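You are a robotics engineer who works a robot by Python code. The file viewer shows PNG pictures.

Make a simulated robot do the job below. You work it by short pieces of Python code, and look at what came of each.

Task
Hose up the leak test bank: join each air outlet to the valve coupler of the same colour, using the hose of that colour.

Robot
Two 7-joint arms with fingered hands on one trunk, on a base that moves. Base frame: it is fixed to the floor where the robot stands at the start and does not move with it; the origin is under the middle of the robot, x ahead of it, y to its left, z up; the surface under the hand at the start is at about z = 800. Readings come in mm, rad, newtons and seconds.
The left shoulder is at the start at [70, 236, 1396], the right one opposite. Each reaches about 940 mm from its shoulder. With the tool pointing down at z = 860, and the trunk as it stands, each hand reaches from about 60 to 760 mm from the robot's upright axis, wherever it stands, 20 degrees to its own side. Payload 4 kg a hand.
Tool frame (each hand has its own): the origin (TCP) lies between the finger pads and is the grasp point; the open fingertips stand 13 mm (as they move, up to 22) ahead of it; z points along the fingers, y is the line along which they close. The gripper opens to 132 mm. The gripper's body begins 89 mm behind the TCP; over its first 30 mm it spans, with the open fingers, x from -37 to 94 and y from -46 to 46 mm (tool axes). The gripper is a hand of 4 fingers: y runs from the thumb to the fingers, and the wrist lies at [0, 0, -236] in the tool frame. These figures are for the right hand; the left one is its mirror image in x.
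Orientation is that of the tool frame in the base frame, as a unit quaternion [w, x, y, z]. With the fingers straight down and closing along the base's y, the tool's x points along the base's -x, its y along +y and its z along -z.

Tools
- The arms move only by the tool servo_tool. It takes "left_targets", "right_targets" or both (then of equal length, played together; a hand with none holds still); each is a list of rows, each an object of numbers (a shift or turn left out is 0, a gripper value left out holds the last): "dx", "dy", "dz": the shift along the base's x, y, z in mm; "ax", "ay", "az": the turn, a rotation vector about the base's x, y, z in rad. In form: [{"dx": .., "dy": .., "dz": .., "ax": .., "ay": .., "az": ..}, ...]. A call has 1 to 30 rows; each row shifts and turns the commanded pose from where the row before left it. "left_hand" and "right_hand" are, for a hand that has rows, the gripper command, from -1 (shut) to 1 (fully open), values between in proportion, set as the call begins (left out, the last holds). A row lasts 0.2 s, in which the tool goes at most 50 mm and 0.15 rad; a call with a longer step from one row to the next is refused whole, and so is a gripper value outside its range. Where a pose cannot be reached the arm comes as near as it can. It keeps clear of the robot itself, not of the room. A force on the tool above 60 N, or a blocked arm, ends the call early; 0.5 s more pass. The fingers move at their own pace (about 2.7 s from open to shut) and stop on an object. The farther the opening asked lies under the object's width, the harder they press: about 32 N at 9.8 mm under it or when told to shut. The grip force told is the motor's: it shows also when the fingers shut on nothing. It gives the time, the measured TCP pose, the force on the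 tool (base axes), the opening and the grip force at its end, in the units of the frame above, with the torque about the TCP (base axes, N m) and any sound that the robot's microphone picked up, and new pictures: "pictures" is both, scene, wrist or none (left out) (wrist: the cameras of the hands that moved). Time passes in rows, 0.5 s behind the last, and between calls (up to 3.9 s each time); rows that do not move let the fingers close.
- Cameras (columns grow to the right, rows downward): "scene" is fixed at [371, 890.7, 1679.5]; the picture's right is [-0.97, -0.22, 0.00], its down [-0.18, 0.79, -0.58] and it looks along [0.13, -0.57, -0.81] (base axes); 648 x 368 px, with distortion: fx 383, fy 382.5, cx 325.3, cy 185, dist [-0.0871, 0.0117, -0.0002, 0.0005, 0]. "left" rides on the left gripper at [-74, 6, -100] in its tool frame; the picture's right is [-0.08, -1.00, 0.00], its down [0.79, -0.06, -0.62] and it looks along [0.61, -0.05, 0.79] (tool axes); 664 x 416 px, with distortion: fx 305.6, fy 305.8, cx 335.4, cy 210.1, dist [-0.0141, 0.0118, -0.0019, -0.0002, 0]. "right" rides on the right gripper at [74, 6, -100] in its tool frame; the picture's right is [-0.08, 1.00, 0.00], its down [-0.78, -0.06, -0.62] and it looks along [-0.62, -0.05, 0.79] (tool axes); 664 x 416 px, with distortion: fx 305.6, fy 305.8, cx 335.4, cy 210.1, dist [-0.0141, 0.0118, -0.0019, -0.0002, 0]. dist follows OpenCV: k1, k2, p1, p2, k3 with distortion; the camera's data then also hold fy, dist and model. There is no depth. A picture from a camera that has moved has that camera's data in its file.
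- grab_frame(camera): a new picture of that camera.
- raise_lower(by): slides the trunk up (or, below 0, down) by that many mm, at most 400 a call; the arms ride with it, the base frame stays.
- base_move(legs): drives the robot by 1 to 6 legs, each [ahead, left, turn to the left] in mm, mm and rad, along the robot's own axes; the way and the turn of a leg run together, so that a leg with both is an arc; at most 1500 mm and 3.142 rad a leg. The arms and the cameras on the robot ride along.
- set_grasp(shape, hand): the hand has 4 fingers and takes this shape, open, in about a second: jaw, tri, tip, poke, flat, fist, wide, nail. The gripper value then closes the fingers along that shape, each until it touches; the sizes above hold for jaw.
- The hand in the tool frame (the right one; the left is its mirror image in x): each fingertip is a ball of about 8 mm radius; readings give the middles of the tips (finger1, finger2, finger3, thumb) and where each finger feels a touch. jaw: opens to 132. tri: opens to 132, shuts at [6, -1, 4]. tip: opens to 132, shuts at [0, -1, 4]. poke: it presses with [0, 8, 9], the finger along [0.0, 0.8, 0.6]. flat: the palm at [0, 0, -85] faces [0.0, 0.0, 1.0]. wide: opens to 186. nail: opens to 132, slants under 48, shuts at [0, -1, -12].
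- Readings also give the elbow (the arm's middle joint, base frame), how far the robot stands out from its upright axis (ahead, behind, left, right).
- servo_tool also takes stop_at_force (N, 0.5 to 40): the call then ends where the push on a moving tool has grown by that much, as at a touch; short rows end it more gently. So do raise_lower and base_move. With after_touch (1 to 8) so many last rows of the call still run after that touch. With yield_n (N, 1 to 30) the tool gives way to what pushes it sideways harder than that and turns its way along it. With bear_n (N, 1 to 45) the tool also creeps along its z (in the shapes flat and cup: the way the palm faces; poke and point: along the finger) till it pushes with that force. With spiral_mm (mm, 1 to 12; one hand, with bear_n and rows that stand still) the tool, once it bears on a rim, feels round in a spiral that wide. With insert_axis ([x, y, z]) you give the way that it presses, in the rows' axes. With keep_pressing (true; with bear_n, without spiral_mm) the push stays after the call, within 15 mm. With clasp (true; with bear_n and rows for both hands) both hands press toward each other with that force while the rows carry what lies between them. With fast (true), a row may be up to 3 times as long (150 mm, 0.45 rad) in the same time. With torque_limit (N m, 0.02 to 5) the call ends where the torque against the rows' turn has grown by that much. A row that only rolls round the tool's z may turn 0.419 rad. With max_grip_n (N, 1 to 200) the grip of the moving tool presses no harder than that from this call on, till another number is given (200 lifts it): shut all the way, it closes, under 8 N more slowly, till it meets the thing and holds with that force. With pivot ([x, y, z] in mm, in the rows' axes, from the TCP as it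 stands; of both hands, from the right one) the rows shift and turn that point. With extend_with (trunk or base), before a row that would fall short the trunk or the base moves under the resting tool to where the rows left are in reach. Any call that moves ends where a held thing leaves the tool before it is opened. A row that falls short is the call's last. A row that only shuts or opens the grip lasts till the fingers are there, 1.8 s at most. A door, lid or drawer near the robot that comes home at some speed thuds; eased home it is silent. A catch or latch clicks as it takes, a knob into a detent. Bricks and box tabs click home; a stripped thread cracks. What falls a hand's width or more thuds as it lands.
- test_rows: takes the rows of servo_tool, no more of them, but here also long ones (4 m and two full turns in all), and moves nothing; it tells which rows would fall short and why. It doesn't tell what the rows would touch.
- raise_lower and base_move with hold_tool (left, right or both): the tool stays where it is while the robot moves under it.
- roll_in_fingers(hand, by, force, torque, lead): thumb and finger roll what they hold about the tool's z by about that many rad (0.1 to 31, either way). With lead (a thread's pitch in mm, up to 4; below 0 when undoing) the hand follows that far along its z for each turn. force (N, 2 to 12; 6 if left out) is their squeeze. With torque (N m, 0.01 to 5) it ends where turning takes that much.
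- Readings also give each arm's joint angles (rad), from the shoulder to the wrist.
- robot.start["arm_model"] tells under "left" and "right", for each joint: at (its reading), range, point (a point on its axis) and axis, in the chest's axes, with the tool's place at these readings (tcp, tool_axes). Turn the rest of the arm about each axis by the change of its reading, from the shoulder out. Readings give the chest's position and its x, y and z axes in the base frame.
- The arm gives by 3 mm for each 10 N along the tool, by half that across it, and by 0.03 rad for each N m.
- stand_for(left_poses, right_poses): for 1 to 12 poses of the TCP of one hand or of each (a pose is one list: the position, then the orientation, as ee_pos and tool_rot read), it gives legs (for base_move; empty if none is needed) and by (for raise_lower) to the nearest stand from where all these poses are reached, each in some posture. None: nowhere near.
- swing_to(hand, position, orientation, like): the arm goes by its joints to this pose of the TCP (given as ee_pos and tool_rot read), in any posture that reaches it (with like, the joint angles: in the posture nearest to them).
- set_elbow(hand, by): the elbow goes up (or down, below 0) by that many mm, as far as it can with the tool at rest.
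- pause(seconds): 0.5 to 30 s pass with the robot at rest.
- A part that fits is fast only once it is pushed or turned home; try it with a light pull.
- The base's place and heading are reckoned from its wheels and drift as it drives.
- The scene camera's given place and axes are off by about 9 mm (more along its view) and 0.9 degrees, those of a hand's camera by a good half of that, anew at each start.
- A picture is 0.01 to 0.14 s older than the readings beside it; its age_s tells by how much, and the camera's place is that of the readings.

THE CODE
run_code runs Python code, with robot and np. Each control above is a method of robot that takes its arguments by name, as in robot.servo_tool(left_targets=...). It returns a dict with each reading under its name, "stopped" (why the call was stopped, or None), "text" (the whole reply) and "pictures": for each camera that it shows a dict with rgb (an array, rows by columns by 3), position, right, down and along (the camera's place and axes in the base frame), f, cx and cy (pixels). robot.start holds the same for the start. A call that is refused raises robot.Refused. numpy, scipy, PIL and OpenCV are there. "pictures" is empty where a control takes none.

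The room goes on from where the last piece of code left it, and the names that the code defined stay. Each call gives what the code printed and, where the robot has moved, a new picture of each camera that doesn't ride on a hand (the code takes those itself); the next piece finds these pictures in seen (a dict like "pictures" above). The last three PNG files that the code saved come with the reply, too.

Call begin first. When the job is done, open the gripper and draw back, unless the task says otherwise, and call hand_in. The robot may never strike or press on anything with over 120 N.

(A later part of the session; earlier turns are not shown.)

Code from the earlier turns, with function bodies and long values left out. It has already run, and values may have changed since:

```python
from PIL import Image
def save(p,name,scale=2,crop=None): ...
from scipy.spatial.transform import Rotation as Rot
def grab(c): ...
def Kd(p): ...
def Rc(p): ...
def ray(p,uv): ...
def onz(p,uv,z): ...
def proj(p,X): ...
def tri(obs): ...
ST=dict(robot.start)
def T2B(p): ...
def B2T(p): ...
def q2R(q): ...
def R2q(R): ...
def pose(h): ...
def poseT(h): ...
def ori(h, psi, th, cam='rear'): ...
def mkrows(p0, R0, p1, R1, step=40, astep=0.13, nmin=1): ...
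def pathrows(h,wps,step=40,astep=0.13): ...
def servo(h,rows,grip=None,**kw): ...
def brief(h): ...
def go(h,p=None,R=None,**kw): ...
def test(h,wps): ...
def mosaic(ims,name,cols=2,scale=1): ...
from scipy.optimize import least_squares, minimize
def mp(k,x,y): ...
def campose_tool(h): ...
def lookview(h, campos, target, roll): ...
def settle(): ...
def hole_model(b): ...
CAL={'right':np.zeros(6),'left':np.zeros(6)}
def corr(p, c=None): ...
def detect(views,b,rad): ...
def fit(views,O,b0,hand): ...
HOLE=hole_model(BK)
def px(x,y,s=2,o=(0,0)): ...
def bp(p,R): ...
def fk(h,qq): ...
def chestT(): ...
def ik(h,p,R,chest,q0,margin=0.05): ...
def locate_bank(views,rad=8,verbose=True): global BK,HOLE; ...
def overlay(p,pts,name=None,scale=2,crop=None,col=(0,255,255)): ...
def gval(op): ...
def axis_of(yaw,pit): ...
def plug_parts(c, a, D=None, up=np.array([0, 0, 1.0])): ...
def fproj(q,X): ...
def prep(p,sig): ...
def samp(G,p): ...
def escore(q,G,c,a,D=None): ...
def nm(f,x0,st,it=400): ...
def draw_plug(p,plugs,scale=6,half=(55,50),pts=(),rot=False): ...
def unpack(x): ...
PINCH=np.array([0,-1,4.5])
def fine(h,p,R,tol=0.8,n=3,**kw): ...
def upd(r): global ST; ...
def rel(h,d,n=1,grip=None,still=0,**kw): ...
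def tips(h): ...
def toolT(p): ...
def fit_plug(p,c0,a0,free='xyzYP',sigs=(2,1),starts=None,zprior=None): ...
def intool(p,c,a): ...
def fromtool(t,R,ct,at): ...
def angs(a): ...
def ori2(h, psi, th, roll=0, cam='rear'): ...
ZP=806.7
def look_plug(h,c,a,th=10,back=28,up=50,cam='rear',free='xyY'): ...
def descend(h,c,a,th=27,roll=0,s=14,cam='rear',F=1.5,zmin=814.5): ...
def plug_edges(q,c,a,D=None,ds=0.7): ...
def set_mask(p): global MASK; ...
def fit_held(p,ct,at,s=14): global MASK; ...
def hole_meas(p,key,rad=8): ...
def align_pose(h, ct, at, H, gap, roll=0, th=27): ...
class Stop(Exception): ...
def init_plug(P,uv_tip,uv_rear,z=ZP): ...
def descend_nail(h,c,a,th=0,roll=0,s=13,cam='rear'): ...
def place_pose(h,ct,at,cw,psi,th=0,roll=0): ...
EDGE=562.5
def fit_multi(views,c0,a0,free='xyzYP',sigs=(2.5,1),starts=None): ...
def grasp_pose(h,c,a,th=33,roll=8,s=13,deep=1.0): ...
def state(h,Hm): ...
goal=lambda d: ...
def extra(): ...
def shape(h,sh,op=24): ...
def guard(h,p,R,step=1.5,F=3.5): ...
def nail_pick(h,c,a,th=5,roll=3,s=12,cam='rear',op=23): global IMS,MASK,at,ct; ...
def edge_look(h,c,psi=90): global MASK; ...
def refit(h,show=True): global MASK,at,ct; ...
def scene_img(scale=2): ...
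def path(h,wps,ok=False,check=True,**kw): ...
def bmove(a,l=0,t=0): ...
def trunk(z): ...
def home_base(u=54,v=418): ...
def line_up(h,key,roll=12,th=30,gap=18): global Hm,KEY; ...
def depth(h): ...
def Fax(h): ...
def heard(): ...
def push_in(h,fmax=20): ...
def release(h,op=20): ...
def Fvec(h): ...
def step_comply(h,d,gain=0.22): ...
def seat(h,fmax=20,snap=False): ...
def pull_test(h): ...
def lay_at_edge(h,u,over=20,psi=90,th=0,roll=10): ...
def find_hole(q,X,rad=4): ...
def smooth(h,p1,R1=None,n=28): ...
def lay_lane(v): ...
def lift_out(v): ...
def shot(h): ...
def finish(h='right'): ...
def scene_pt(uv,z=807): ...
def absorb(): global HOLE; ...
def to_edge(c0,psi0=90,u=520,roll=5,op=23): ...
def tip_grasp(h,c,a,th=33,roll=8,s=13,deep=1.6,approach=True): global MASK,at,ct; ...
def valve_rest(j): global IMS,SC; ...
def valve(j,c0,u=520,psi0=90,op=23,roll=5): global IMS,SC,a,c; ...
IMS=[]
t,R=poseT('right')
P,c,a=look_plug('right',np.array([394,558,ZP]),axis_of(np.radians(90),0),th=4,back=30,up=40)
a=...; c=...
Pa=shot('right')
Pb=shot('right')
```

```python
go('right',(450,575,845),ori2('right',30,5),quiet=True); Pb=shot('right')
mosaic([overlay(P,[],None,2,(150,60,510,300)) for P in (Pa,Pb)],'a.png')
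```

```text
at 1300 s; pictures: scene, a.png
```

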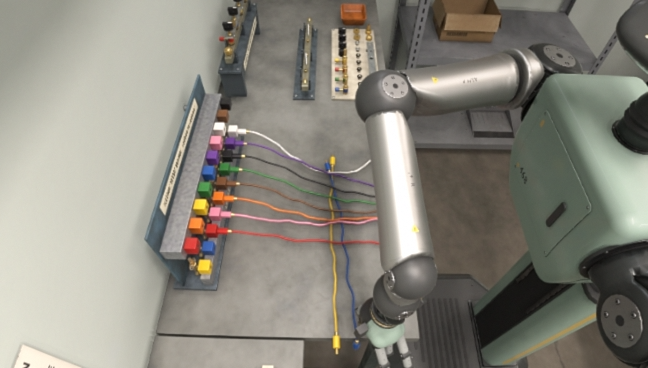

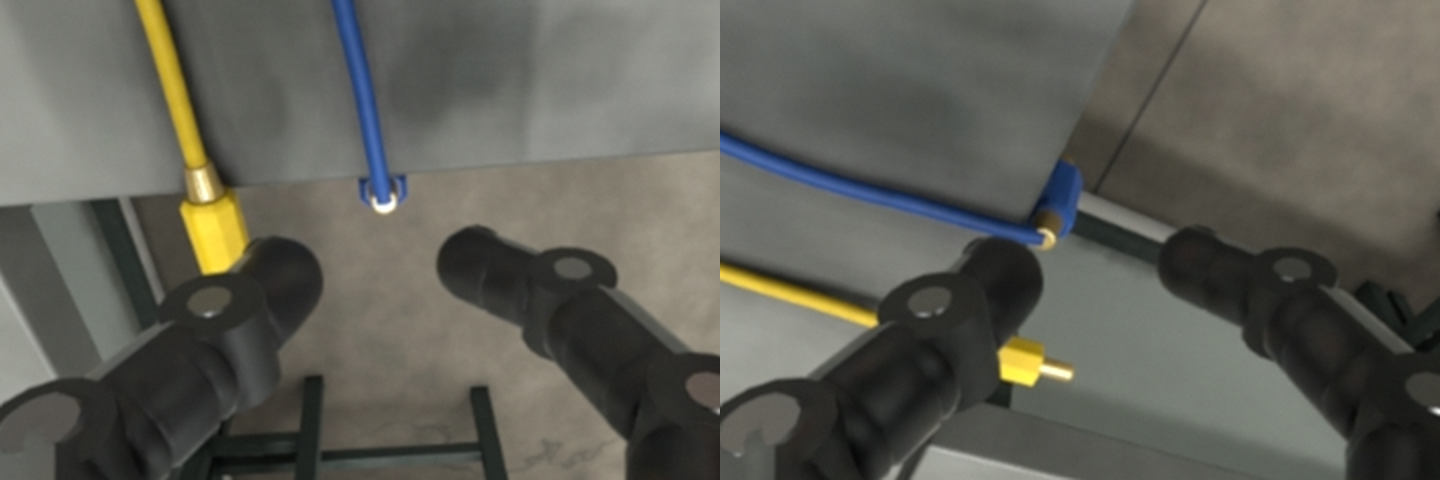

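```python
qa,qb=corr(Pa),corr(Pb)
X,e=tri([(qa,px(384,202,2,(150,60))),(qb,px(326,238,2,(150,60)))]); print(X,e)
print('edge',onz(qa,px(384,175,2,(150,60)),800),onz(qb,px(350,130,2,(150,60)),800))
def frame_from(a,zdir,th,h):
    # tool frame for a plug with nose direction a; zdir = approach direction square to the plug; camera on the tail side
    a=np.array(a,float); zd=np.array(zdir,float); zd=zd-a*(zd@a); zd/=np.linalg.norm(zd); th=np.radians(th)
    z=a*np.sin(th)+zd*np.cos(th); x=(-a*np.cos(th)+zd*np.sin(th))*(1 if h=='right' else -1); return np.array([x,np.cross(z,x),z]).T
print(np.round(frame_from([1,0,0],[0,0,-1],30,'right')-ori('right',0,30),3), np.round(frame_from([1,0,0],[0,0,-1],30,'left')-ori('left',0,30),3))
Rl=frame_from([0,0,-1],[0,-1,0],35,'left'); print(Rl, brief('left'))
print(robot.stand_for(left_poses=[bp((470,575,786),Rl),bp((470,640,830),Rl),bp((790,371,865),ori2('left',0,32,12))])['text'])
```

```text
[473.9 572.  803.7] [array([ 0.1, -0.4]), array([0.2, 0.3])]
edge [473.4 566.  800. ] [443. 565. 800.]
[[0. 0. 0.]
 [0. 0. 0.]
 [0. 0. 0.]] [[ 0.  0.  0.]
 [-0.  0.  0.]
 [ 0.  0.  0.]]
[[-0.   1.   0. ]
 [ 0.6  0.  -0.8]
 [-0.8  0.  -0.6]] left p=[ 481.5  799.7 1041.7] F=[-0.3 -0.3  0.7] open=131.0 gf=0.0 q=[0.09, 1.92, 0.04, 2.12, -1.14, 0.5, -0.34] stop=None
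legs: [[0.0, 0.0, -0.262]]
by: 0.0
at 1300 s; pictures: scene
```

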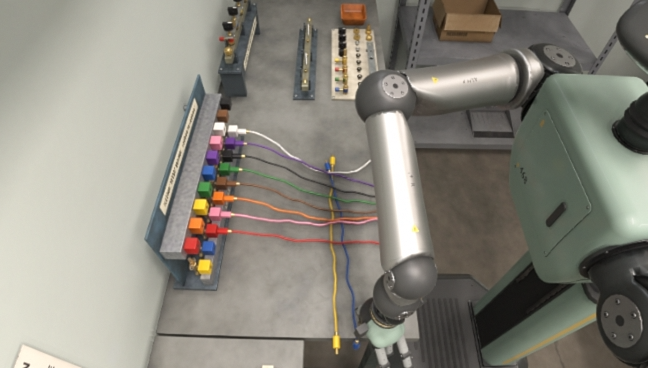

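```python
EDGE=564.5
IMS=[];SC=[]
go('right',(500,540,880),ori2('right',85,5),quiet=True)
try:
    c,a=edge_look('right',np.array([524,585,807.])); tip_grasp('right',c,a,th=37,deep=2.3)
except Exception:
    mosaic(IMS,'a.png',4,0.7); raise
t,R=poseT('right')
path('right',[((t[0]+30,540,950),ori2('right',80,40,0)),((600,420,1140),ori2('right',20,50,0))],step=20,astep=0.08,quiet=True); SC.append(scene_img(1.6))
trunk(1420); upd(robot.pause(seconds=2)); SC.append(scene_img(1.6)); mosaic(SC,'b.png',2,1)
```

```text
plug [520.6 587.9 807. ] [91.1  0. ] 4.13
edge plug [520.5 586.7 808.9] [91.  -3.7] 4.24
pre-grasp off [ 0.4 -1.   3.4] 4.03 [ 1.  -0.7 -2.8  0.2  2.9] tips [0.5, 20.4, 5.5] [-0.3, -21.4, 3.1] touch None
pre-grasp off [-2.3  0.3  1.5] 4.07 [ 1.1  0.4  0.5 -0.3  0.4] tips [0.5, 20.4, 5.5] [-0.3, -21.4, 3.1] touch [None, None, None, [8.8, -23.1, 1.1]]
open 11.7 gf 25.3 tips [0.5, 11.1, 3.8] [-0.1, -14.2, 1.9] touch [[26.7, 79.4, 8.0], [-0.8, 5.8, 3.7], None, [-0.4, -7.9, 2.4]]
held [521.2 588.1 830.8] [90.  -4.2] 3.87 [-0.6  0.1  0.3 -0.9 -3.7] in tool [-2.1 -0.9  3.1] tilt 37.2
at 1328 s; pictures: scene, b.png
```

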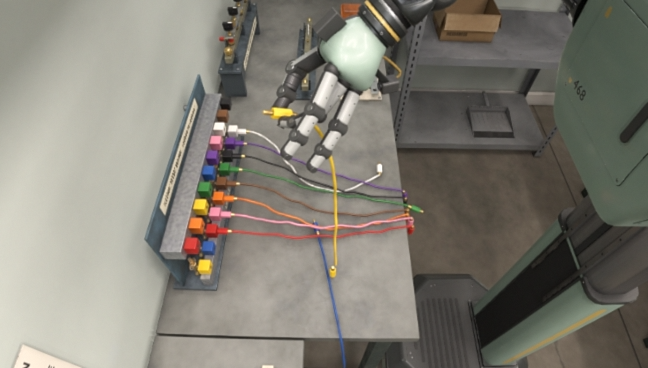

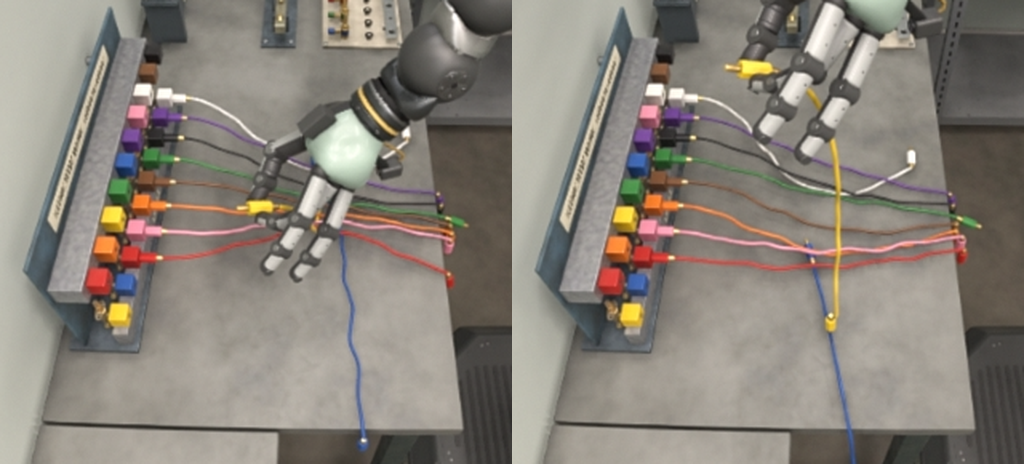

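```python
Sa=grab('scene'); upd(robot.pause(seconds=4)); Sb=grab('scene'); Lp=shot('left')
mosaic([overlay(S,[],None,5,(270,190,370,290)) for S in (Sa,Sb)]+[overlay(Lp,[],None,1.2)],'a.png',3,0.85)
```

```text
at 1337 s; pictures: scene
```

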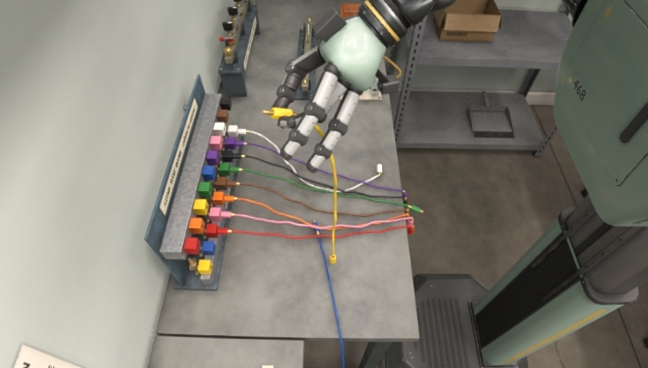

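View /workdir/runs/start0/a.png

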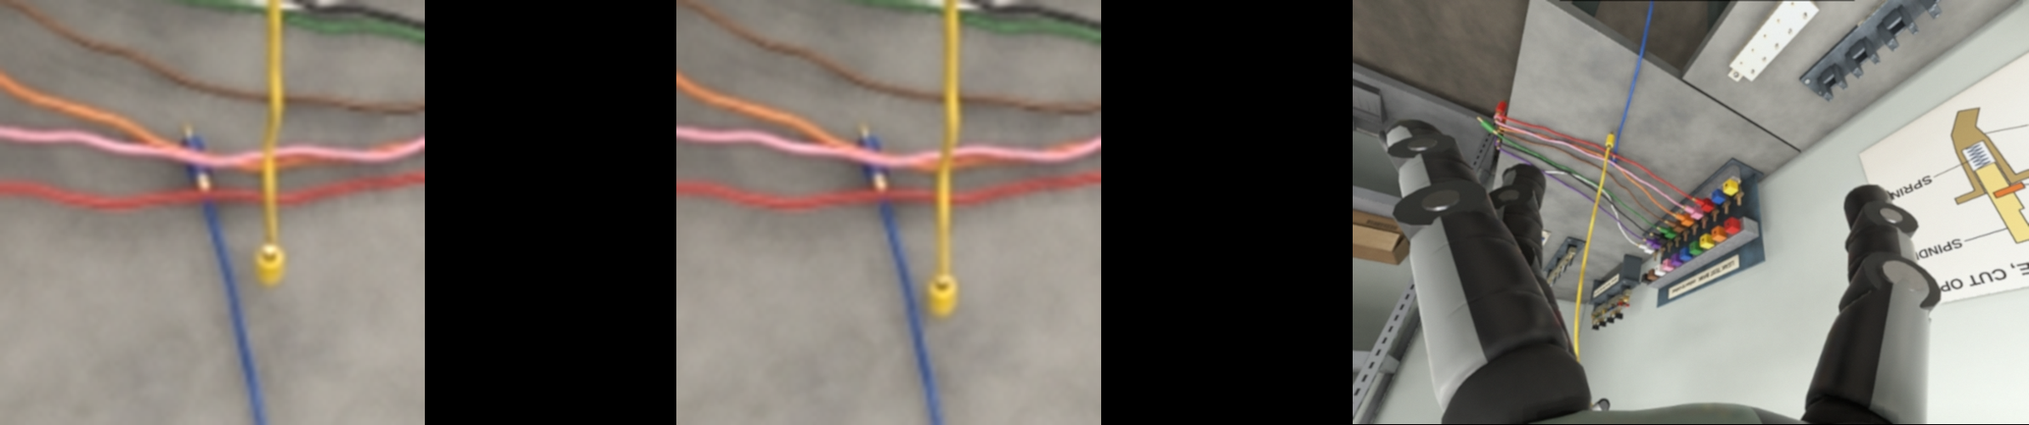

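```python
IMS=[];SC=[]
try:
    lay_lane(HOLE['L',9][1]+10); refit('right',False); line_up('right',('L',9)); IMS.append(finish()); absorb()
finally:
    mosaic(IMS,'a.png',2,0.8)
go('right',(650,400,960),ori('right',0,15),quiet=True)
```

```text
held [728.8 434.7 893.7] [-1.9  6. ] 2.86 [-0.3  1.7 -1.2 -2.1 13.2] in tool [-1.2  0.8  3.4] tilt 23.8
held [758.  420.4 867.9] [-0.8 -2.8] 2.82 [-0.7 -0.9 -1.  -0.1 -2.9] in tool [ 0.  -0.1  3.5] tilt 26.6
held [782.9 421.7 863.9] [0.9 2.4] 2.54 [-0.5 -1.3  2.4  1.2  2.2] in tool [-1.6 -1.4  1.6] tilt 24.8
hole [812.5 424.7 862.5] model [812.5 423.  861.9] tool tilt 29.7
depth -4.8 side [0.8 1.2] F=[-0.6 -0.5 -0.3] open 10.5 gf 10.6 stop=None []
spiral depth 9.8 side [ 0.4 -0.9] F=[-5.1  0.1 -0.1] open 10.9 gf 25.0 stop=None [] ['the right tool went since the first touch: [5.6, 0.7, 0.1]']
push 9.9:10,-1,2 10.1:12,-1,1 10.4:14,-1,-0 15.5:12,0,1SNAP 15.7:14,0,1 15.9:16,0,1
pull -4.9 N, moved -3.1 depth 12.8
released 19.7 tips [0.4, 17.4, 4.0] [0.2, -20.2, 4.3] touch None None
at 1406 s; pictures: scene, a.png
```

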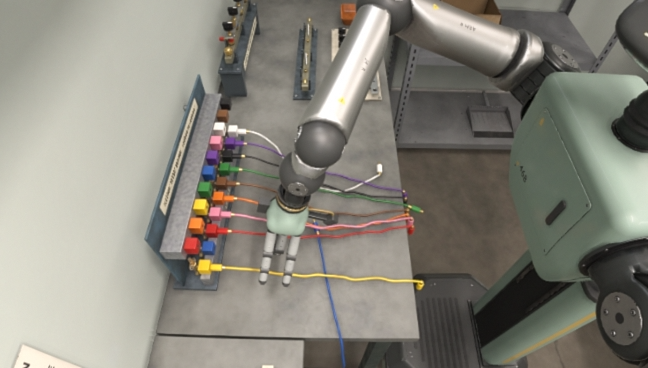

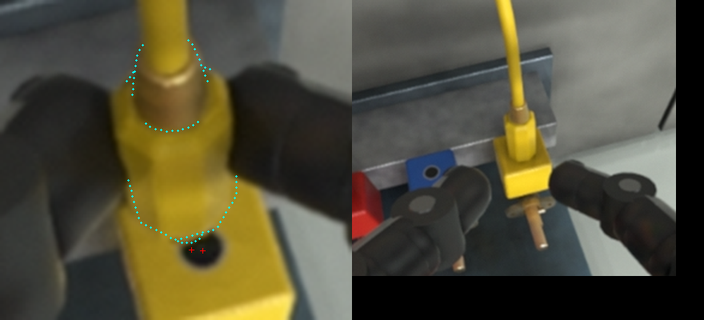

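```python
go('right',(600,250,1100),ori('right',0,20),quiet=True)
shape('left','tip',60)
go('left',(430,780,900),ori('left',-55,0),quiet=True); La=shot('left')
go('left',(400,800,820),ori('left',-55,10),quiet=True); Lb=shot('left')
mosaic([overlay(P,[],None,1.2)[::-1,::-1] for P in (La,Lb)],'a.png'); print(brief('left'))
```

```text
left p=[397.8 801.  820.4] F=[-0.1  0.   0.5] open=60.3 gf=0.0 q=[-0.31, 1.81, -0.22, 2.26, -0.84, -0.09, -0.32] stop=None
at 1416 s; pictures: scene, a.png
```

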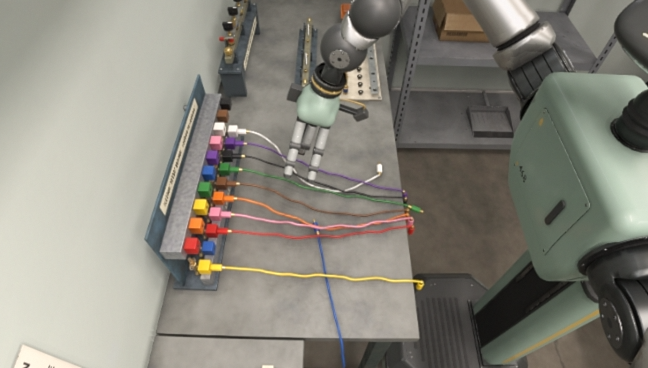

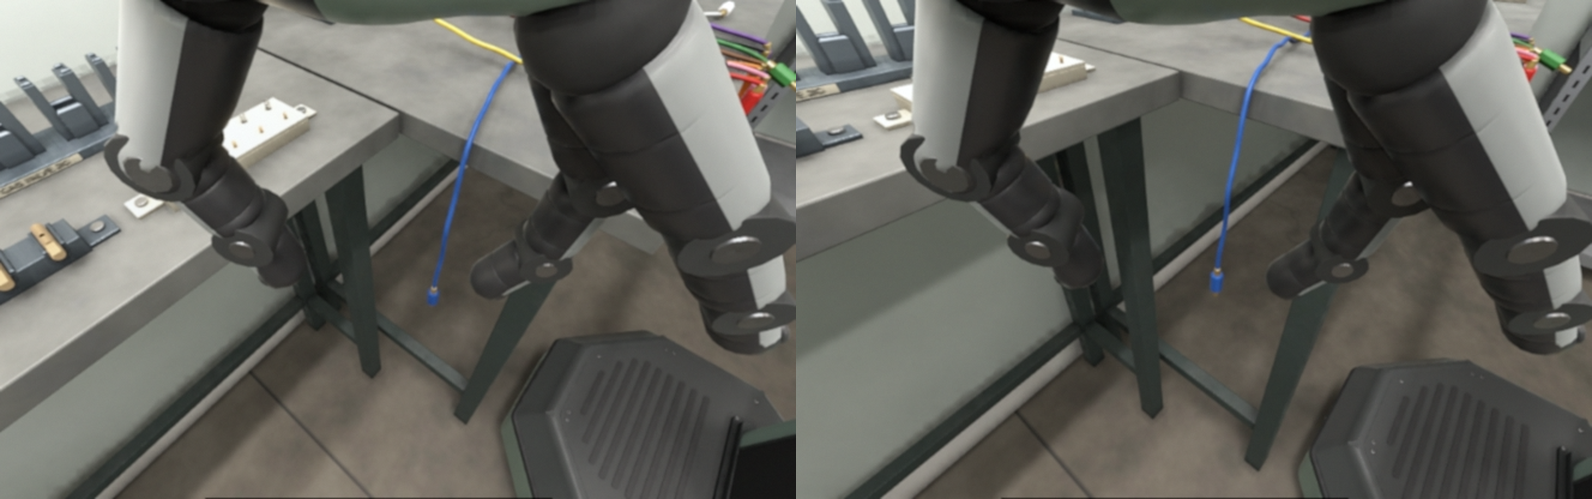

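```python
def rp(x,y,k=0): return px(796-1-(x-796*k),499-1-y,1.2)
qa,qb=corr(La),corr(Lb)
for n,(A,B_) in dict(plug=((433,296),(1216,283)),leg2top=((363,166),(1141,118)),leg2foot=((372,378),(1153,417)),leg1foot=((462,423),(1256,469)),corner=((398,113),(1177,69)),cornerlow=((399,135),(1178,99))).items():
    print(n,tri([(qa,rp(*A)),(qb,rp(*B_,1))]))
for cp,tg,ro in [((590,400,1030),(808,330,930),0),((590,400,1030),(808,330,930),-45),((590,400,1030),(808,330,930),-90),((590,400,1030),(808,330,930),40)]:
    p,R=lookview('left',cp,tg,ro); print(ro,p,ik('left',p,R,chestT(),np.array([1.7,0.3,2,1.6,1,0,-1.4]))[1].round(0))
```

```text
plug (array([502. , 611.5, 576.7]), [array([ 0.3, -0. ]), array([-0.3,  0. ])])
leg2top (array([589. , 634.7, 765.3]), [array([-0.2,  0. ]), array([ 0.2, -0. ])])
leg2foot (array([624.4, 629.7,  54.1]), [array([-0.2,  0. ]), array([ 0.3, -0. ])])
leg1foot (array([387.3, 570.4,  46.9]), [array([-0.8, -0.1]), array([0.9, 0.1])])
corner (array([588.8, 581.3, 797.8]), [array([ 0.2, -0. ]), array([-0.2,  0. ])])
cornerlow (array([594.1, 573. , 765.2]), [array([ 0.5, -0. ]), array([-0.5,  0. ])])
0 [697.3 365.6 976.9] 82.0
-45 [696.9 363.1 977.9] 74.0
-90 [697.5 361.8 980.1] 100.0
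40 [698.3 367.6 977.7] 125.0
at 1416 s; pictures: none, as the robot has not moved
```

```python
Rr=frame_from([0,0,-1],[0,-1,0],35,'right'); print(Rr)
print(robot.stand_for(right_poses=[bp((500,600,580),Rr),bp((500,680,620),Rr),bp((500,620,900),Rr)])['text'])
for cu,cv,cz,hd in [(54,900,1100,0),(54,1000,1100,0),(54,1000,1100,-0.4),(150,1000,1100,-0.4),(150,1050,1100,-0.8),(54,950,1150,-0.5)]:
    ch=(np.array([cu,cv,cz]),Rot.from_rotvec([0,0,hd]).as_matrix())
    o=[ik('right',p,Rr,ch,np.array([1.2,0.6,-2,1.4,-0.3,1.0,-1.4]),0.1) for p in [(500,600,580),(500,680,620),(500,620,900)]]
    print(cu,cv,cz,hd,[round(x[1]) for x in o],o[0][0].round(1))
go('left',(380,850,1050),ori('left',-20,10),quiet=True)
go('left',(330,950,1100),ori('left',70,10),quiet=True); Lc=shot('left'); Image.fromarray(overlay(Lc,[],None,1.5)[::-1,::-1]).save('a.png')
```

```text
[[ 0.  -1.   0. ]
 [-0.6 -0.  -0.8]
 [ 0.8  0.  -0.6]]
legs: [[150.0, 450.0, 0.0]]
by: -200.0
54 900 1100 0 [50, 54, 27] [ 1.4  0.1 -2.5  1.5 -1.4 -0.2 -0.1]
54 1000 1100 0 [39, 54, 80] [ 1.4  0.3 -2.5  1.5 -1.4 -0.3 -0.3]
54 1000 1100 -0.4 [32, 49, 15] [ 1.3 -0.2 -2.5  1.  -1.4 -0.3 -0.6]
150 1000 1100 -0.4 [47, 53, 0] [ 1.4 -0.  -2.5  1.5 -1.4 -0.4 -0.3]
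150 1050 1100 -0.8 [0, 11, 26] [ 0.8  0.  -1.4  1.1 -0.7 -1.8 -2. ]
54 950 1150 -0.5 [0, 72, 44] [ 0.8 -0.3 -1.5  0.4 -1.1 -1.4 -1.5]
at 1422 s; pictures: scene, a.png
```

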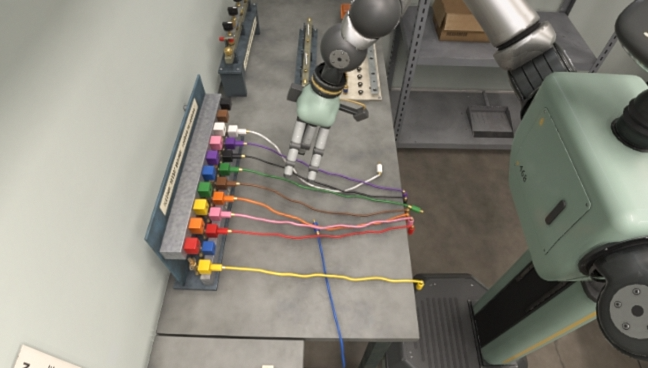

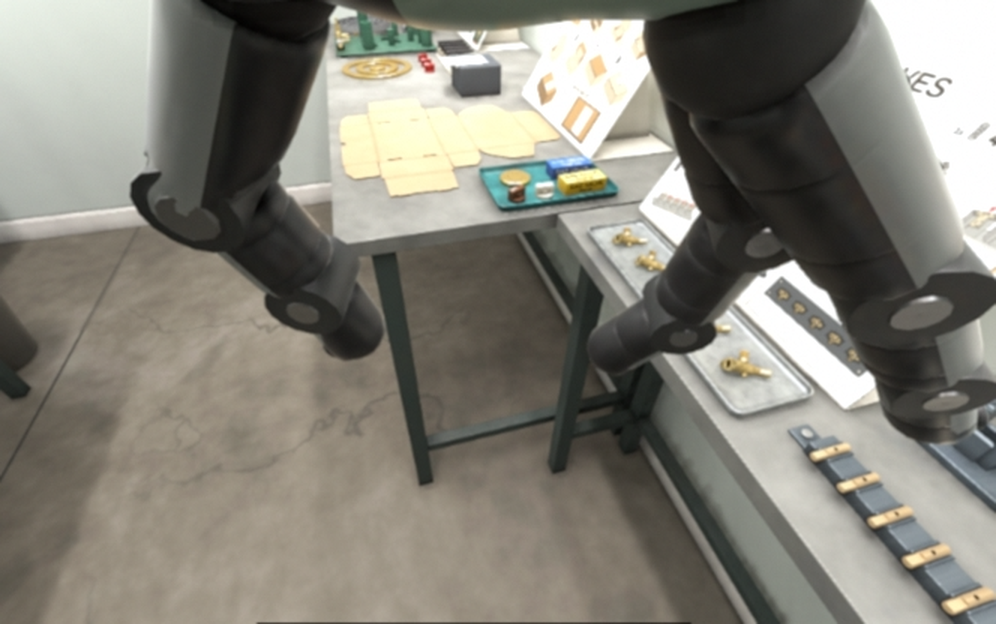

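```python
go('left',(400,850,1050),ori('left',-30,10),quiet=True)
q0=np.array(ST['left_joint angles']); print(q0)
for cu,cv,cz,hd in [(54,418,1000,0),(54,418,1100,0),(54,550,1000,0),(54,550,1100,0),(0,550,1100,0),(54,650,1100,0)]:
    ch=(np.array([cu,cv,cz]),Rot.from_rotvec([0,0,hd]).as_matrix())
    o=[ik('left',p,ori('left',psi,th),ch,np.array([-0.5,1.9,0,1.8,-0.6,0.6,-0.4]),0.08) for p,psi,th in [((500,600,580),-85,50),((490,690,620),-85,50),((500,620,760),-85,50),((500,620,880),-85,30),((480,520,820),-90,0)]]
    print(cu,cv,cz,hd,[round(x[1]) for x in o],o[0][0].round(1))
```

```text
[ 0.4  2.2 -0.4  2.3 -1.   0.5  0.2]
54 418 1000 0 [36, 0, 0, 0, 24] [-1.1  2.5  0.   2.   0.4  0.3 -0.4]
54 418 1100 0 [0, 0, 0, 0, 36] [ 0.4  0.9 -0.7  1.5 -1.   0.2 -1.3]
54 550 1000 0 [79, 13, 0, 0, 96] [-1.1  2.5  0.3  2.2  0.2  0.1 -0.3]
54 550 1100 0 [0, 0, 8, 0, 111] [ 0.4  0.7 -0.9  1.6 -0.9  0.  -1.2]
0 550 1100 0 [173, 104, 24, 0, 120] [-1.1  2.5  0.3  2.1  0.1  0.1 -0.3]
54 650 1100 0 [0, 131, 64, 26, 176] [ 0.5  0.5 -1.   1.6 -0.8 -0.1 -1.1]
at 1425 s; pictures: scene
```

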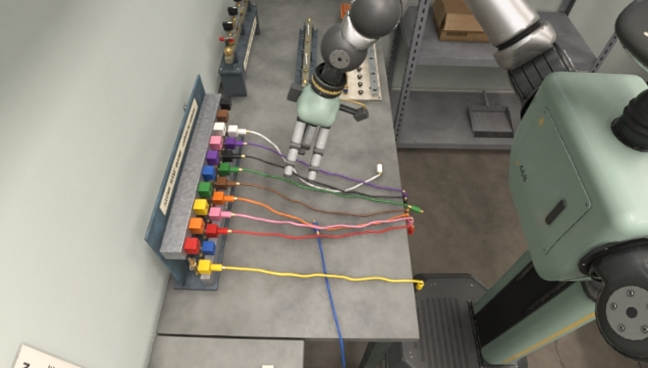

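```python
trunk(1100)
path('left',[((420,800,820),ori('left',-70,25)),((460,760,680),ori('left',-80,45))],step=25)
La=shot('left')
go('left',(510,730,620),ori('left',-88,48),step=15,stop_at_force=5); Lb=shot('left')
mosaic([overlay(P,[],None,1.2)[::-1,::-1] for P in (La,Lb)],'a.png')
```

```text
left p=[459.1 761.8 680.9] F=[0.6 0.1 0.2] open=60.3 gf=0.1 q=[0.23, 1.46, -0.7, 1.78, -0.81, 0.52, -1.12] stop=None err=2.2 0.001
left p=[512.5 728.4 620.5] F=[ 0.   0.1 -0.4] open=60.3 gf=0.1 q=[0.55, 1.09, -0.87, 1.36, -1.14, 0.49, -1.48] stop=None err=3.0 0.006
at 1436 s; pictures: scene, a.png
```

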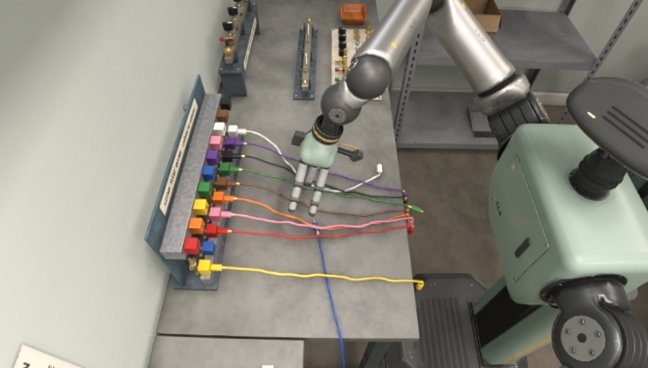

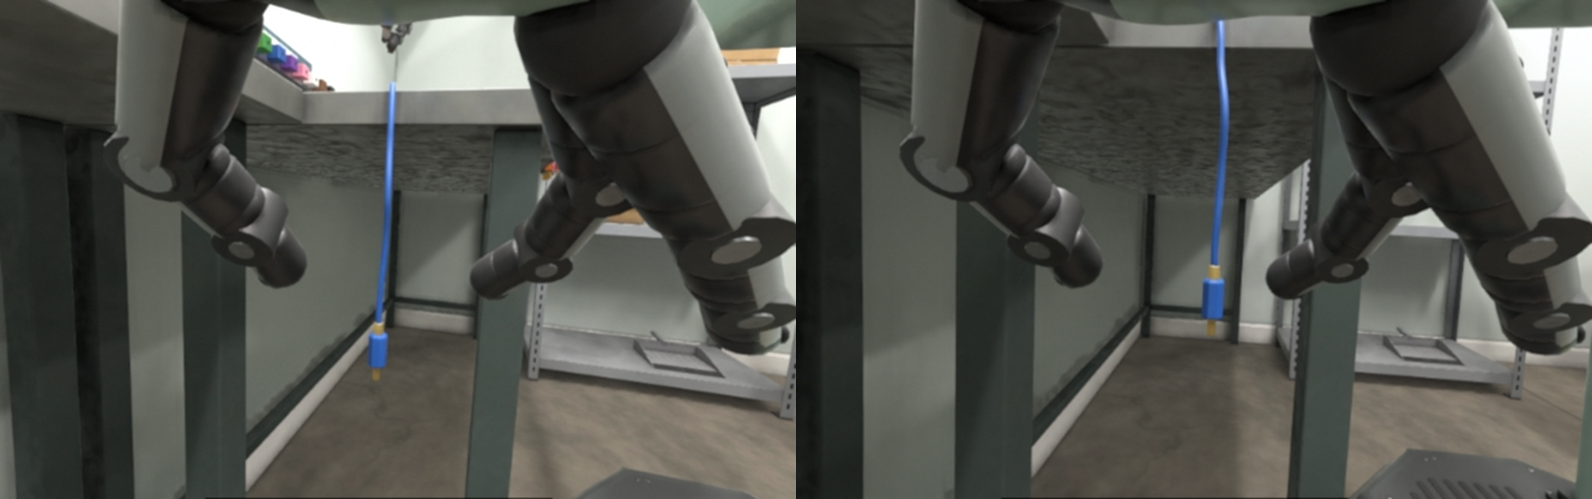

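```python
_plug_parts=plug_parts
def plug_parts(c,a,D=None,up=None):
    return _plug_parts(c,a,D,np.array([0,0,1.]) if abs(a[2])<0.8 else np.array([1.,0,0]))
def perp(a):
    e1=np.cross([0,0,1.] if abs(a[2])<0.8 else [1.,0,0],a); e1/=np.linalg.norm(e1); return e1,np.cross(a,e1)
def fit_gen(views,c0,a0,starts=None,sigs=(2.5,1),wang=0.0):
    Q=[corr(p) for p in views]; e1,e2=perp(a0)
    def un(x):
        a=a0+np.radians(x[3])*e1+np.radians(x[4])*e2; a/=np.linalg.norm(a); return c0-12*a0+x[:3]+12*a,a
    GG=[[prep(p,s) for p in views] for s in sigs]; best=None
    for s0 in (starts if starts is not None else [np.zeros(5)]):
        y=np.array(s0,float)
        for Gs in GG:
            r=nm(lambda y:-np.mean([escore(q,G,*un(y)) for q,G in zip(Q,Gs)])+wang*(y[3]**2+y[4]**2),y,[1.2,1.2,1.2,3,3],300); y=r.x
        if best is None or r.fun<best[0]: best=(r.fun,y)
    return (*un(best[1]),-best[0])
qa,qb=corr(La),corr(Lb)
X,e=tri([(qa,rp(378,350)),(qb,rp(1213,300,1))]); print(X,e)
Rg=ori('left',-88,50)
servo('left',[{}]*3,gval(34))
go('left',X+[10,70,10],Rg,step=15,stop_at_force=5); Lc=shot('left')
dn=np.array([0,0,-1.]); MASK=[]
c,a,s=fit_gen([La,Lb,Lc],X+12*dn,dn,[[0,0,0,0,0],[0,6,0,0,0],[0,-6,0,0,0]]); print(c,a.round(2).tolist(),s)
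t,R=toolT(Lc); ft=np.array(ST['left_fingertips'])
im=overlay(Lc,[t+R@ft[1],t+R@ft[3],c-12*a],None,4,(220,130,460,300))
mosaic([im[::-1,::-1],draw_plug(Lc,[(c,a)],5,rot=True)],'a.png',2,0.8)
```

```text
[504.3 604.1 577.9] [array([-0.4, -0.6]), array([0.5, 0.7])]
left p=[512.7 673.8 587.2] F=[-0.4  0.7 -0.8] open=34.7 gf=0.1 q=[0.51, 0.98, -0.88, 1.35, -1.08, 0.44, -1.46] stop=None err=1.7 0.007
[504.2 609.5 569.1] [-0.01, 0.0, -1.0] 3.4683630317534537
at 1441 s; pictures: scene, a.png
```

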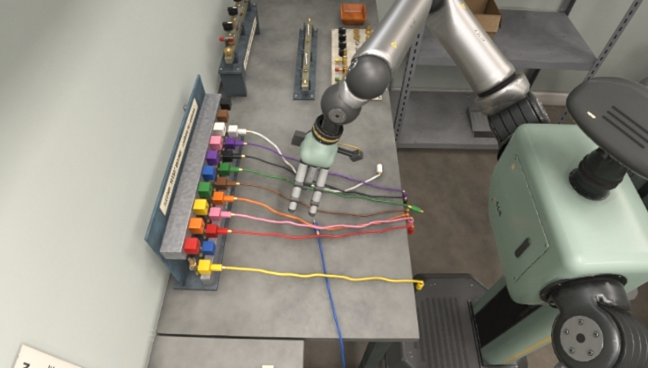

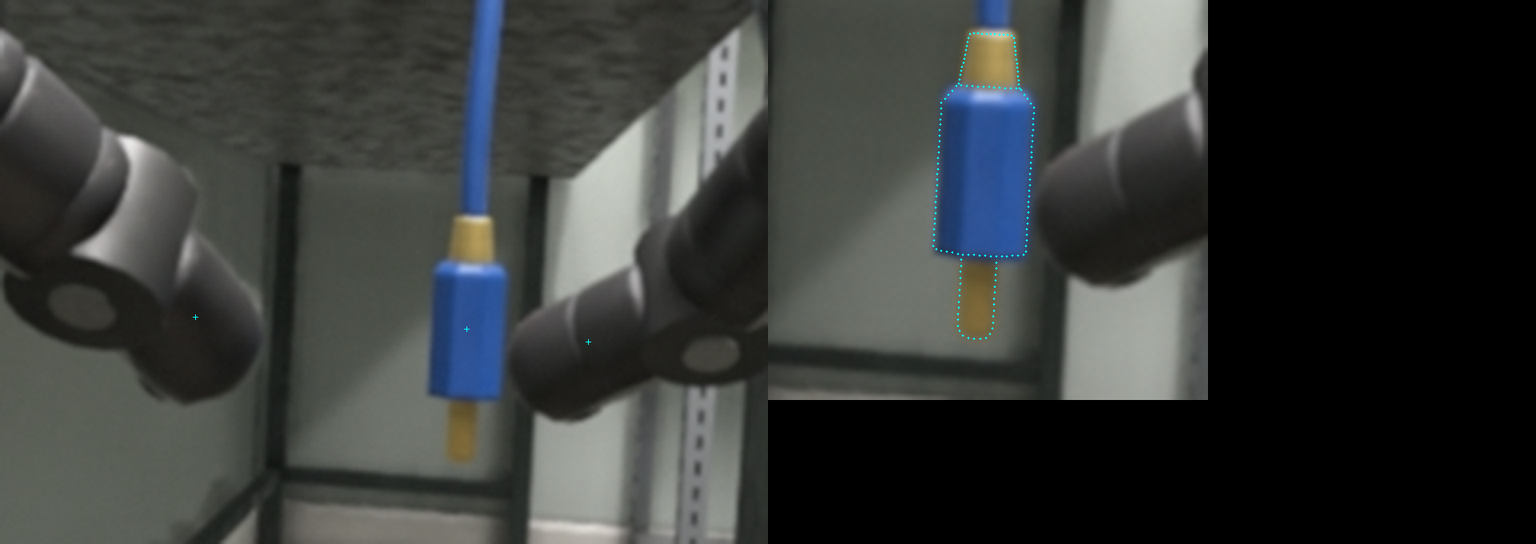

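```python
servo('right',[{}]*4,gval(60)); servo('right',[{}]*4,gval(34)); Rc_=shot('right'); print(ST['right_fingertips'],ST['left_fingertips'])
A=Rc_['rgb']; B_=Lc['rgb'][:,::-1]
mosaic([overlay({'rgb':np.ascontiguousarray(x)},[],None,2.4,(100,130,600,330)) for x in (A,B_)],'a.png',1,1)
```

```text
[[23.2, 102.0, -11.5], [-0.2, 25.0, 5.3], [-23.4, 102.7, -12.4], [0.5, -25.8, 3.6]] [[-23.0, 102.1, -12.3], [0.2, 24.6, 4.3], [23.2, 103.1, -12.1], [-0.4, -26.7, 3.4]]
at 1445 s; pictures: scene, a.png
```

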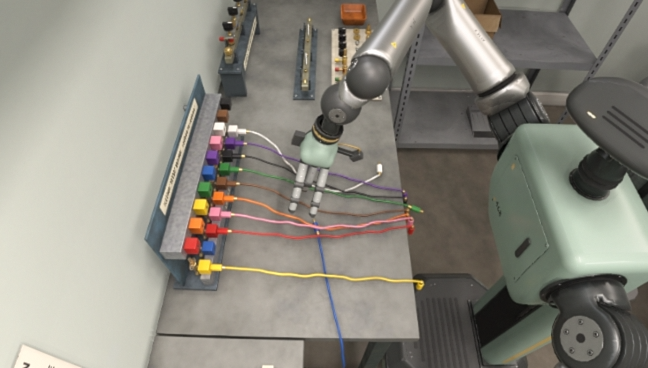

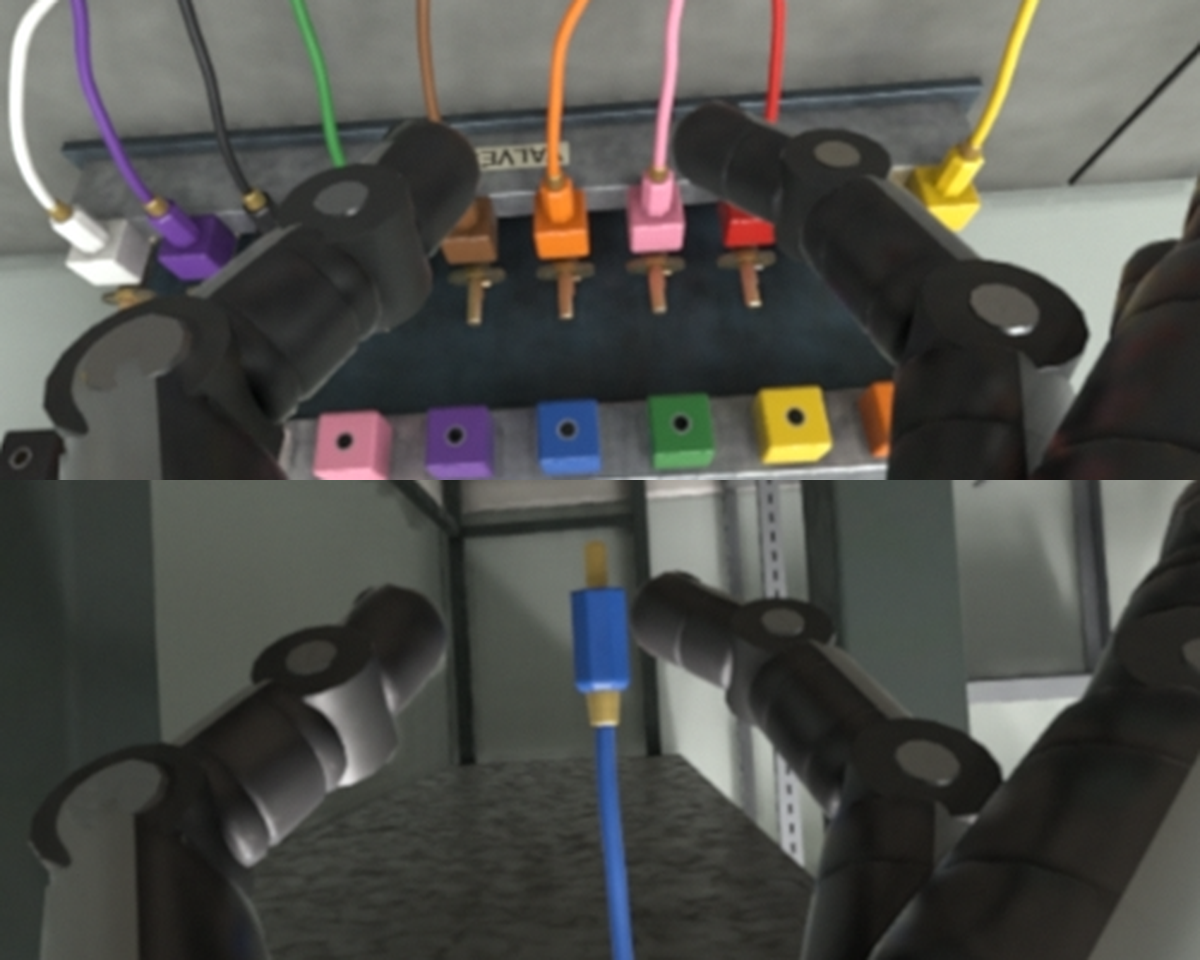

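```python
FR=[((340,197),10),((837,153),9),((1004,307),11),((135,345),12),((420,118),3),((712,100),3)]
FL=[(310,177),(782,141),(927,283),(112,310),(388,106),(677,91)]
q=corr(Rc_); t,R=toolT(Rc_); P3=[]
for uv,x in FR:
    o,v=ray(q,px(*uv,2.4,(100,130))); o=R.T@(o-t); v=R.T@v; P3.append(o+v*(x-o[0])/v[0])
P3=np.array(P3); P3[:,0]*=-1; P3+=[0,-0.6,-0.5]
tl,Rl=toolT(Lc); U=np.array([px(*uv,2.4,(100,130)) for uv in FL]); U[:,0]=663-U[:,0]
s=least_squares(lambda x:np.r_[(fproj(corr(Lc,x),tl+P3@Rl.T)-U).ravel()/1.5,x[:3]/6,x[3:]/0.008],np.zeros(6),x_scale=[1,1,1,.01,.01,.01]); CAL['left']=s.x; print(s.x.round(4).tolist(),s.fun[:12]*1.5)
c,a,sc=fit_gen([La,Lb,Lc],c+[-2,5,3],dn,[[0,0,0,0,0],[0,4,0,0,0],[0,-4,0,0,0]]); print(c,a.round(2).tolist(),sc)
p=c-12*a-Rg@(PINCH-[0,0,1.5])
go('left',p+[0,30,0],Rg,step=10,stop_at_force=4); Ld=shot('left')
c,a,sc=fit_gen([Lb,Lc,Ld],c,dn); print(c,a.round(2).tolist(),sc)
p=c-12*a-Rg@(PINCH-[0,0,1.5]); fine('left',p,Rg,step=6,stop_at_force=4); Le=shot('left')
c1,a1,sc=fit_gen([Le],c,dn); ct,at=intool(Le,c1,a1); print(c1,sc,ct-12*at)
Image.fromarray(draw_plug(Le,[(c1,a1)],4,half=(80,60),rot=True)).save('a.png')
```

```text
[-0.7959, 2.6733, -5.9535, -0.0006, 0.0017, 0.0027] [ 0.2  0.2 -0.9 -0.1 -0.3  0.  -0.   0.1 -1.  -0.2  2.4 -0. ]
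[503.6 613.7 572. ] [-0.0, 0.0, -1.0] 3.43407739279419
left p=[502.1 645.5 587.3] F=[-0.3  0.4  0.1] open=34.5 gf=0.0 q=[0.45, 0.98, -0.86, 1.45, -1.02, 0.38, -1.39] stop=None err=1.5 0.005
[503.6 618.9 572.6] [-0.0, -0.0, -1.0] 3.515289924924246
[503.8 615.2 572.6] 3.5396974655504096 [ 3.4 -0.2  6.8]
at 1450 s; pictures: scene, a.png
```

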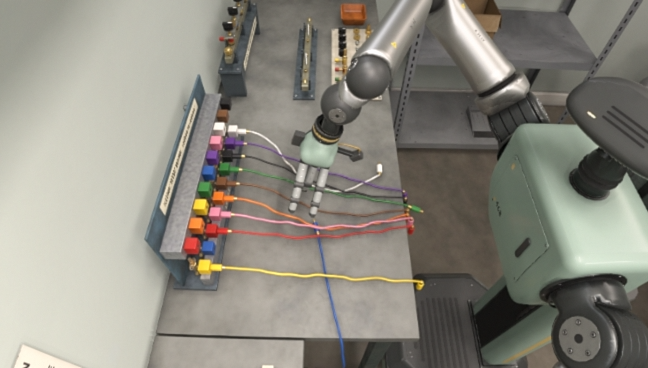

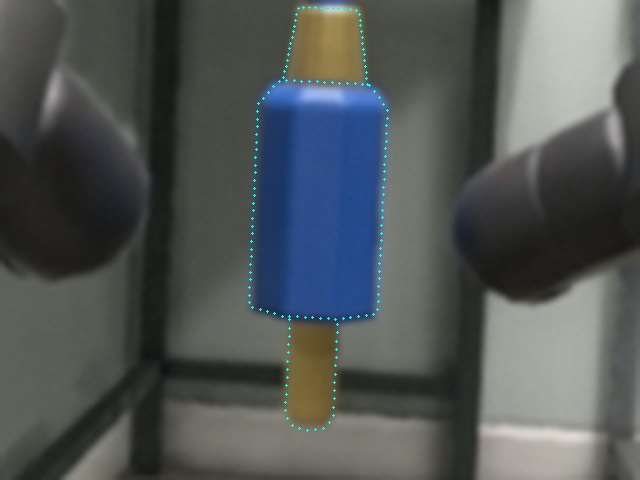

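```python
fine('left',poseT('left')[0]+[0,-3,0],Rg,step=2,tol=0.6)
servo('left',[{}]*9,-1,max_grip_n=12); servo('left',[{}]*2,-1,max_grip_n=20); print(brief('left')[:80],tips('left'))
Le=shot('left'); set_mask(Le); c1,a1,sc=fit_gen([Le],c1,dn); MASK=[]; ct,at=intool(Le,c1,a1); print(c1,sc,ct-12*at,at.round(2).tolist())
im=draw_plug(Le,[(c1,a1)],4,half=(80,60),rot=True)
if 9<ST['left_opening']<15:
    path('left',[((500,690,640),None),((495,700,800),ori('left',-88,45)),((490,660,900),ori('left',-88,30))],step=15)
    print(tips('left'))
Image.fromarray(im).save('a.png')
```

```text
left p=[503.4 618.6 586. ] F=[-0.4  0.8 -0.1] open=10.5 gf=20.5 q=[0.45, 0.95, - tips [0.4, 11.8, 3.6] [-0.4, -13.2, 3.6] touch [None, [0.5, 7.2, 4.8], None, [1.8, -7.2, 4.7]]
[505.4 616.2 574.2] 3.5219620306811743 [ 1.7 -1.7  1.7] [-0.76, -0.03, 0.65]
left p=[492.1 661.2 898.5] F=[-0.1 -1.  -0.4] open=0.1 gf=4.3 q=[1.33, 1.26, -1.02, 2.09, -1.47, 0.43, -0.62] stop=stopped in row 25 (left hand): the held thing left the tool; the commanded pose is now the measured one err=2.9 0.006

Traceback (most recent call last):
  File "code81", line 7, in <module>
    path('left',[((500,690,640),None),((495,700,800),ori('left',-88,45)),((490,660,900),ori('left',-88,30))],step=15)
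    ~~~~^^^^^^^^^^^^^^^^^^^^^^^^^^^^^^^^^^^^^^^^^^^^^^^^^^^^^^^^^^^^^^^^^^^^^^^^^^^^^^^^^^^^^^^^^^^^^^^^^^^^^^^^^^^^^
  File "code46", line 11, in path
    if r['stopped'] and not ok: raise Stop(r['stopped'])
                                ^^^^^^^^^^^^^^^^^^^^^^^^
Stop: stopped in row 25 (left hand): the held thing left the tool; the commanded pose is now the measured one
at 1462 s; pictures: scene
```

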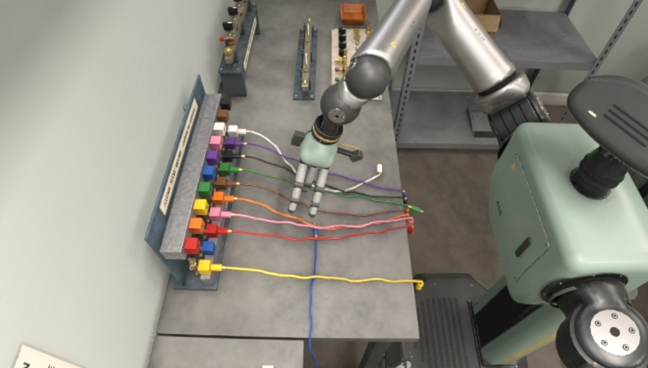

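```python
print(ST['text'].split('right joints')[-1][-300:])
La=shot('left'); S=grab('scene')
mosaic([overlay(La,[],None,1.3)[::-1,::-1],overlay(S,[],None,3.2,(230,200,430,368))],'a.png',2,0.9)
```

```text
ing: [-38.3, 418.7, 0.211]
stands out: [580.0, 288.0, 636.0, 484.0]
chest position: [-36.1, 419.7, 1102.3]
chest axes: [[0.9779, 0.2091, -0.0032], [-0.2092, 0.9779, -0.001], [0.0029, 0.0016, 1.0]]
stopped in row 25 (left hand): the held thing left the tool; the commanded pose is now the measured one
at 1467 s; pictures: scene, a.png
```

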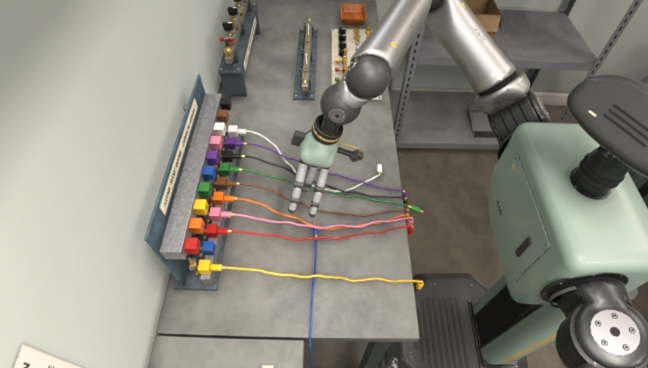

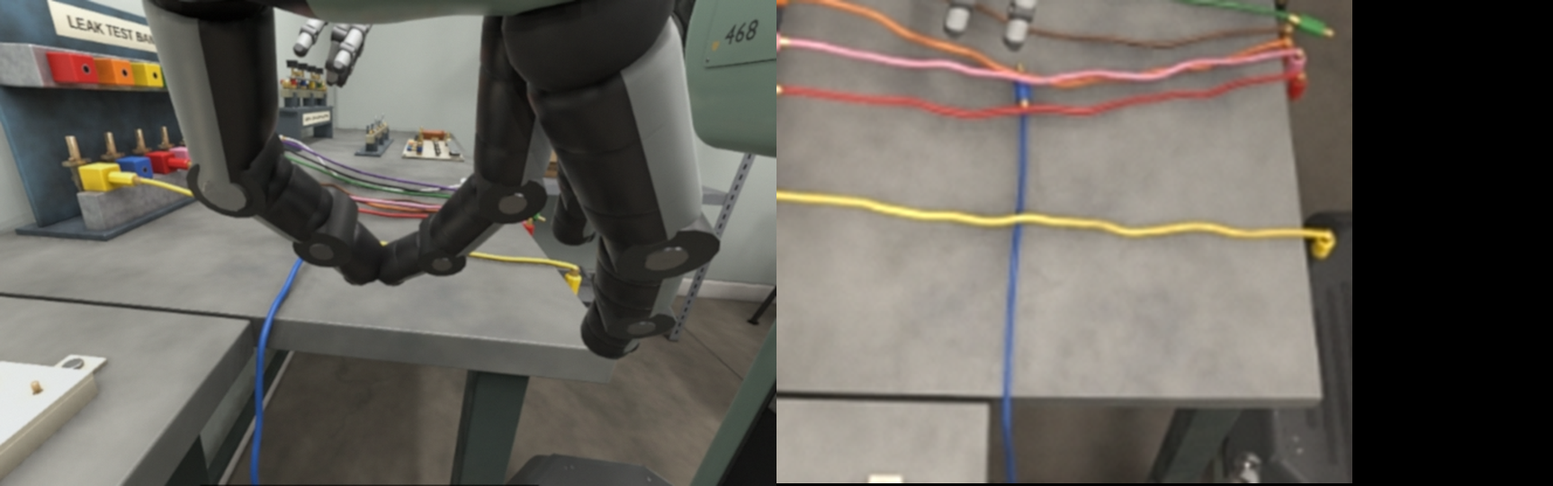

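```python
go('left',(480,800,930),ori('left',-60,20),grip=1,quiet=True,max_grip_n=200)
trunk(1220)
shape('right','nail',23)
path('right',[((570,250,930),ori('right',60,5)),((560,280,860),ori2('right',90,0))],quiet=True); Pa=shot('right')
go('right',(545,310,860),ori2('right',20,0),quiet=True); Pb=shot('right')
mosaic([overlay(P,[],None,2,(150,40,510,300)) for P in (Pa,Pb)],'a.png')
```

```text
at 1487 s; pictures: scene, a.png
```

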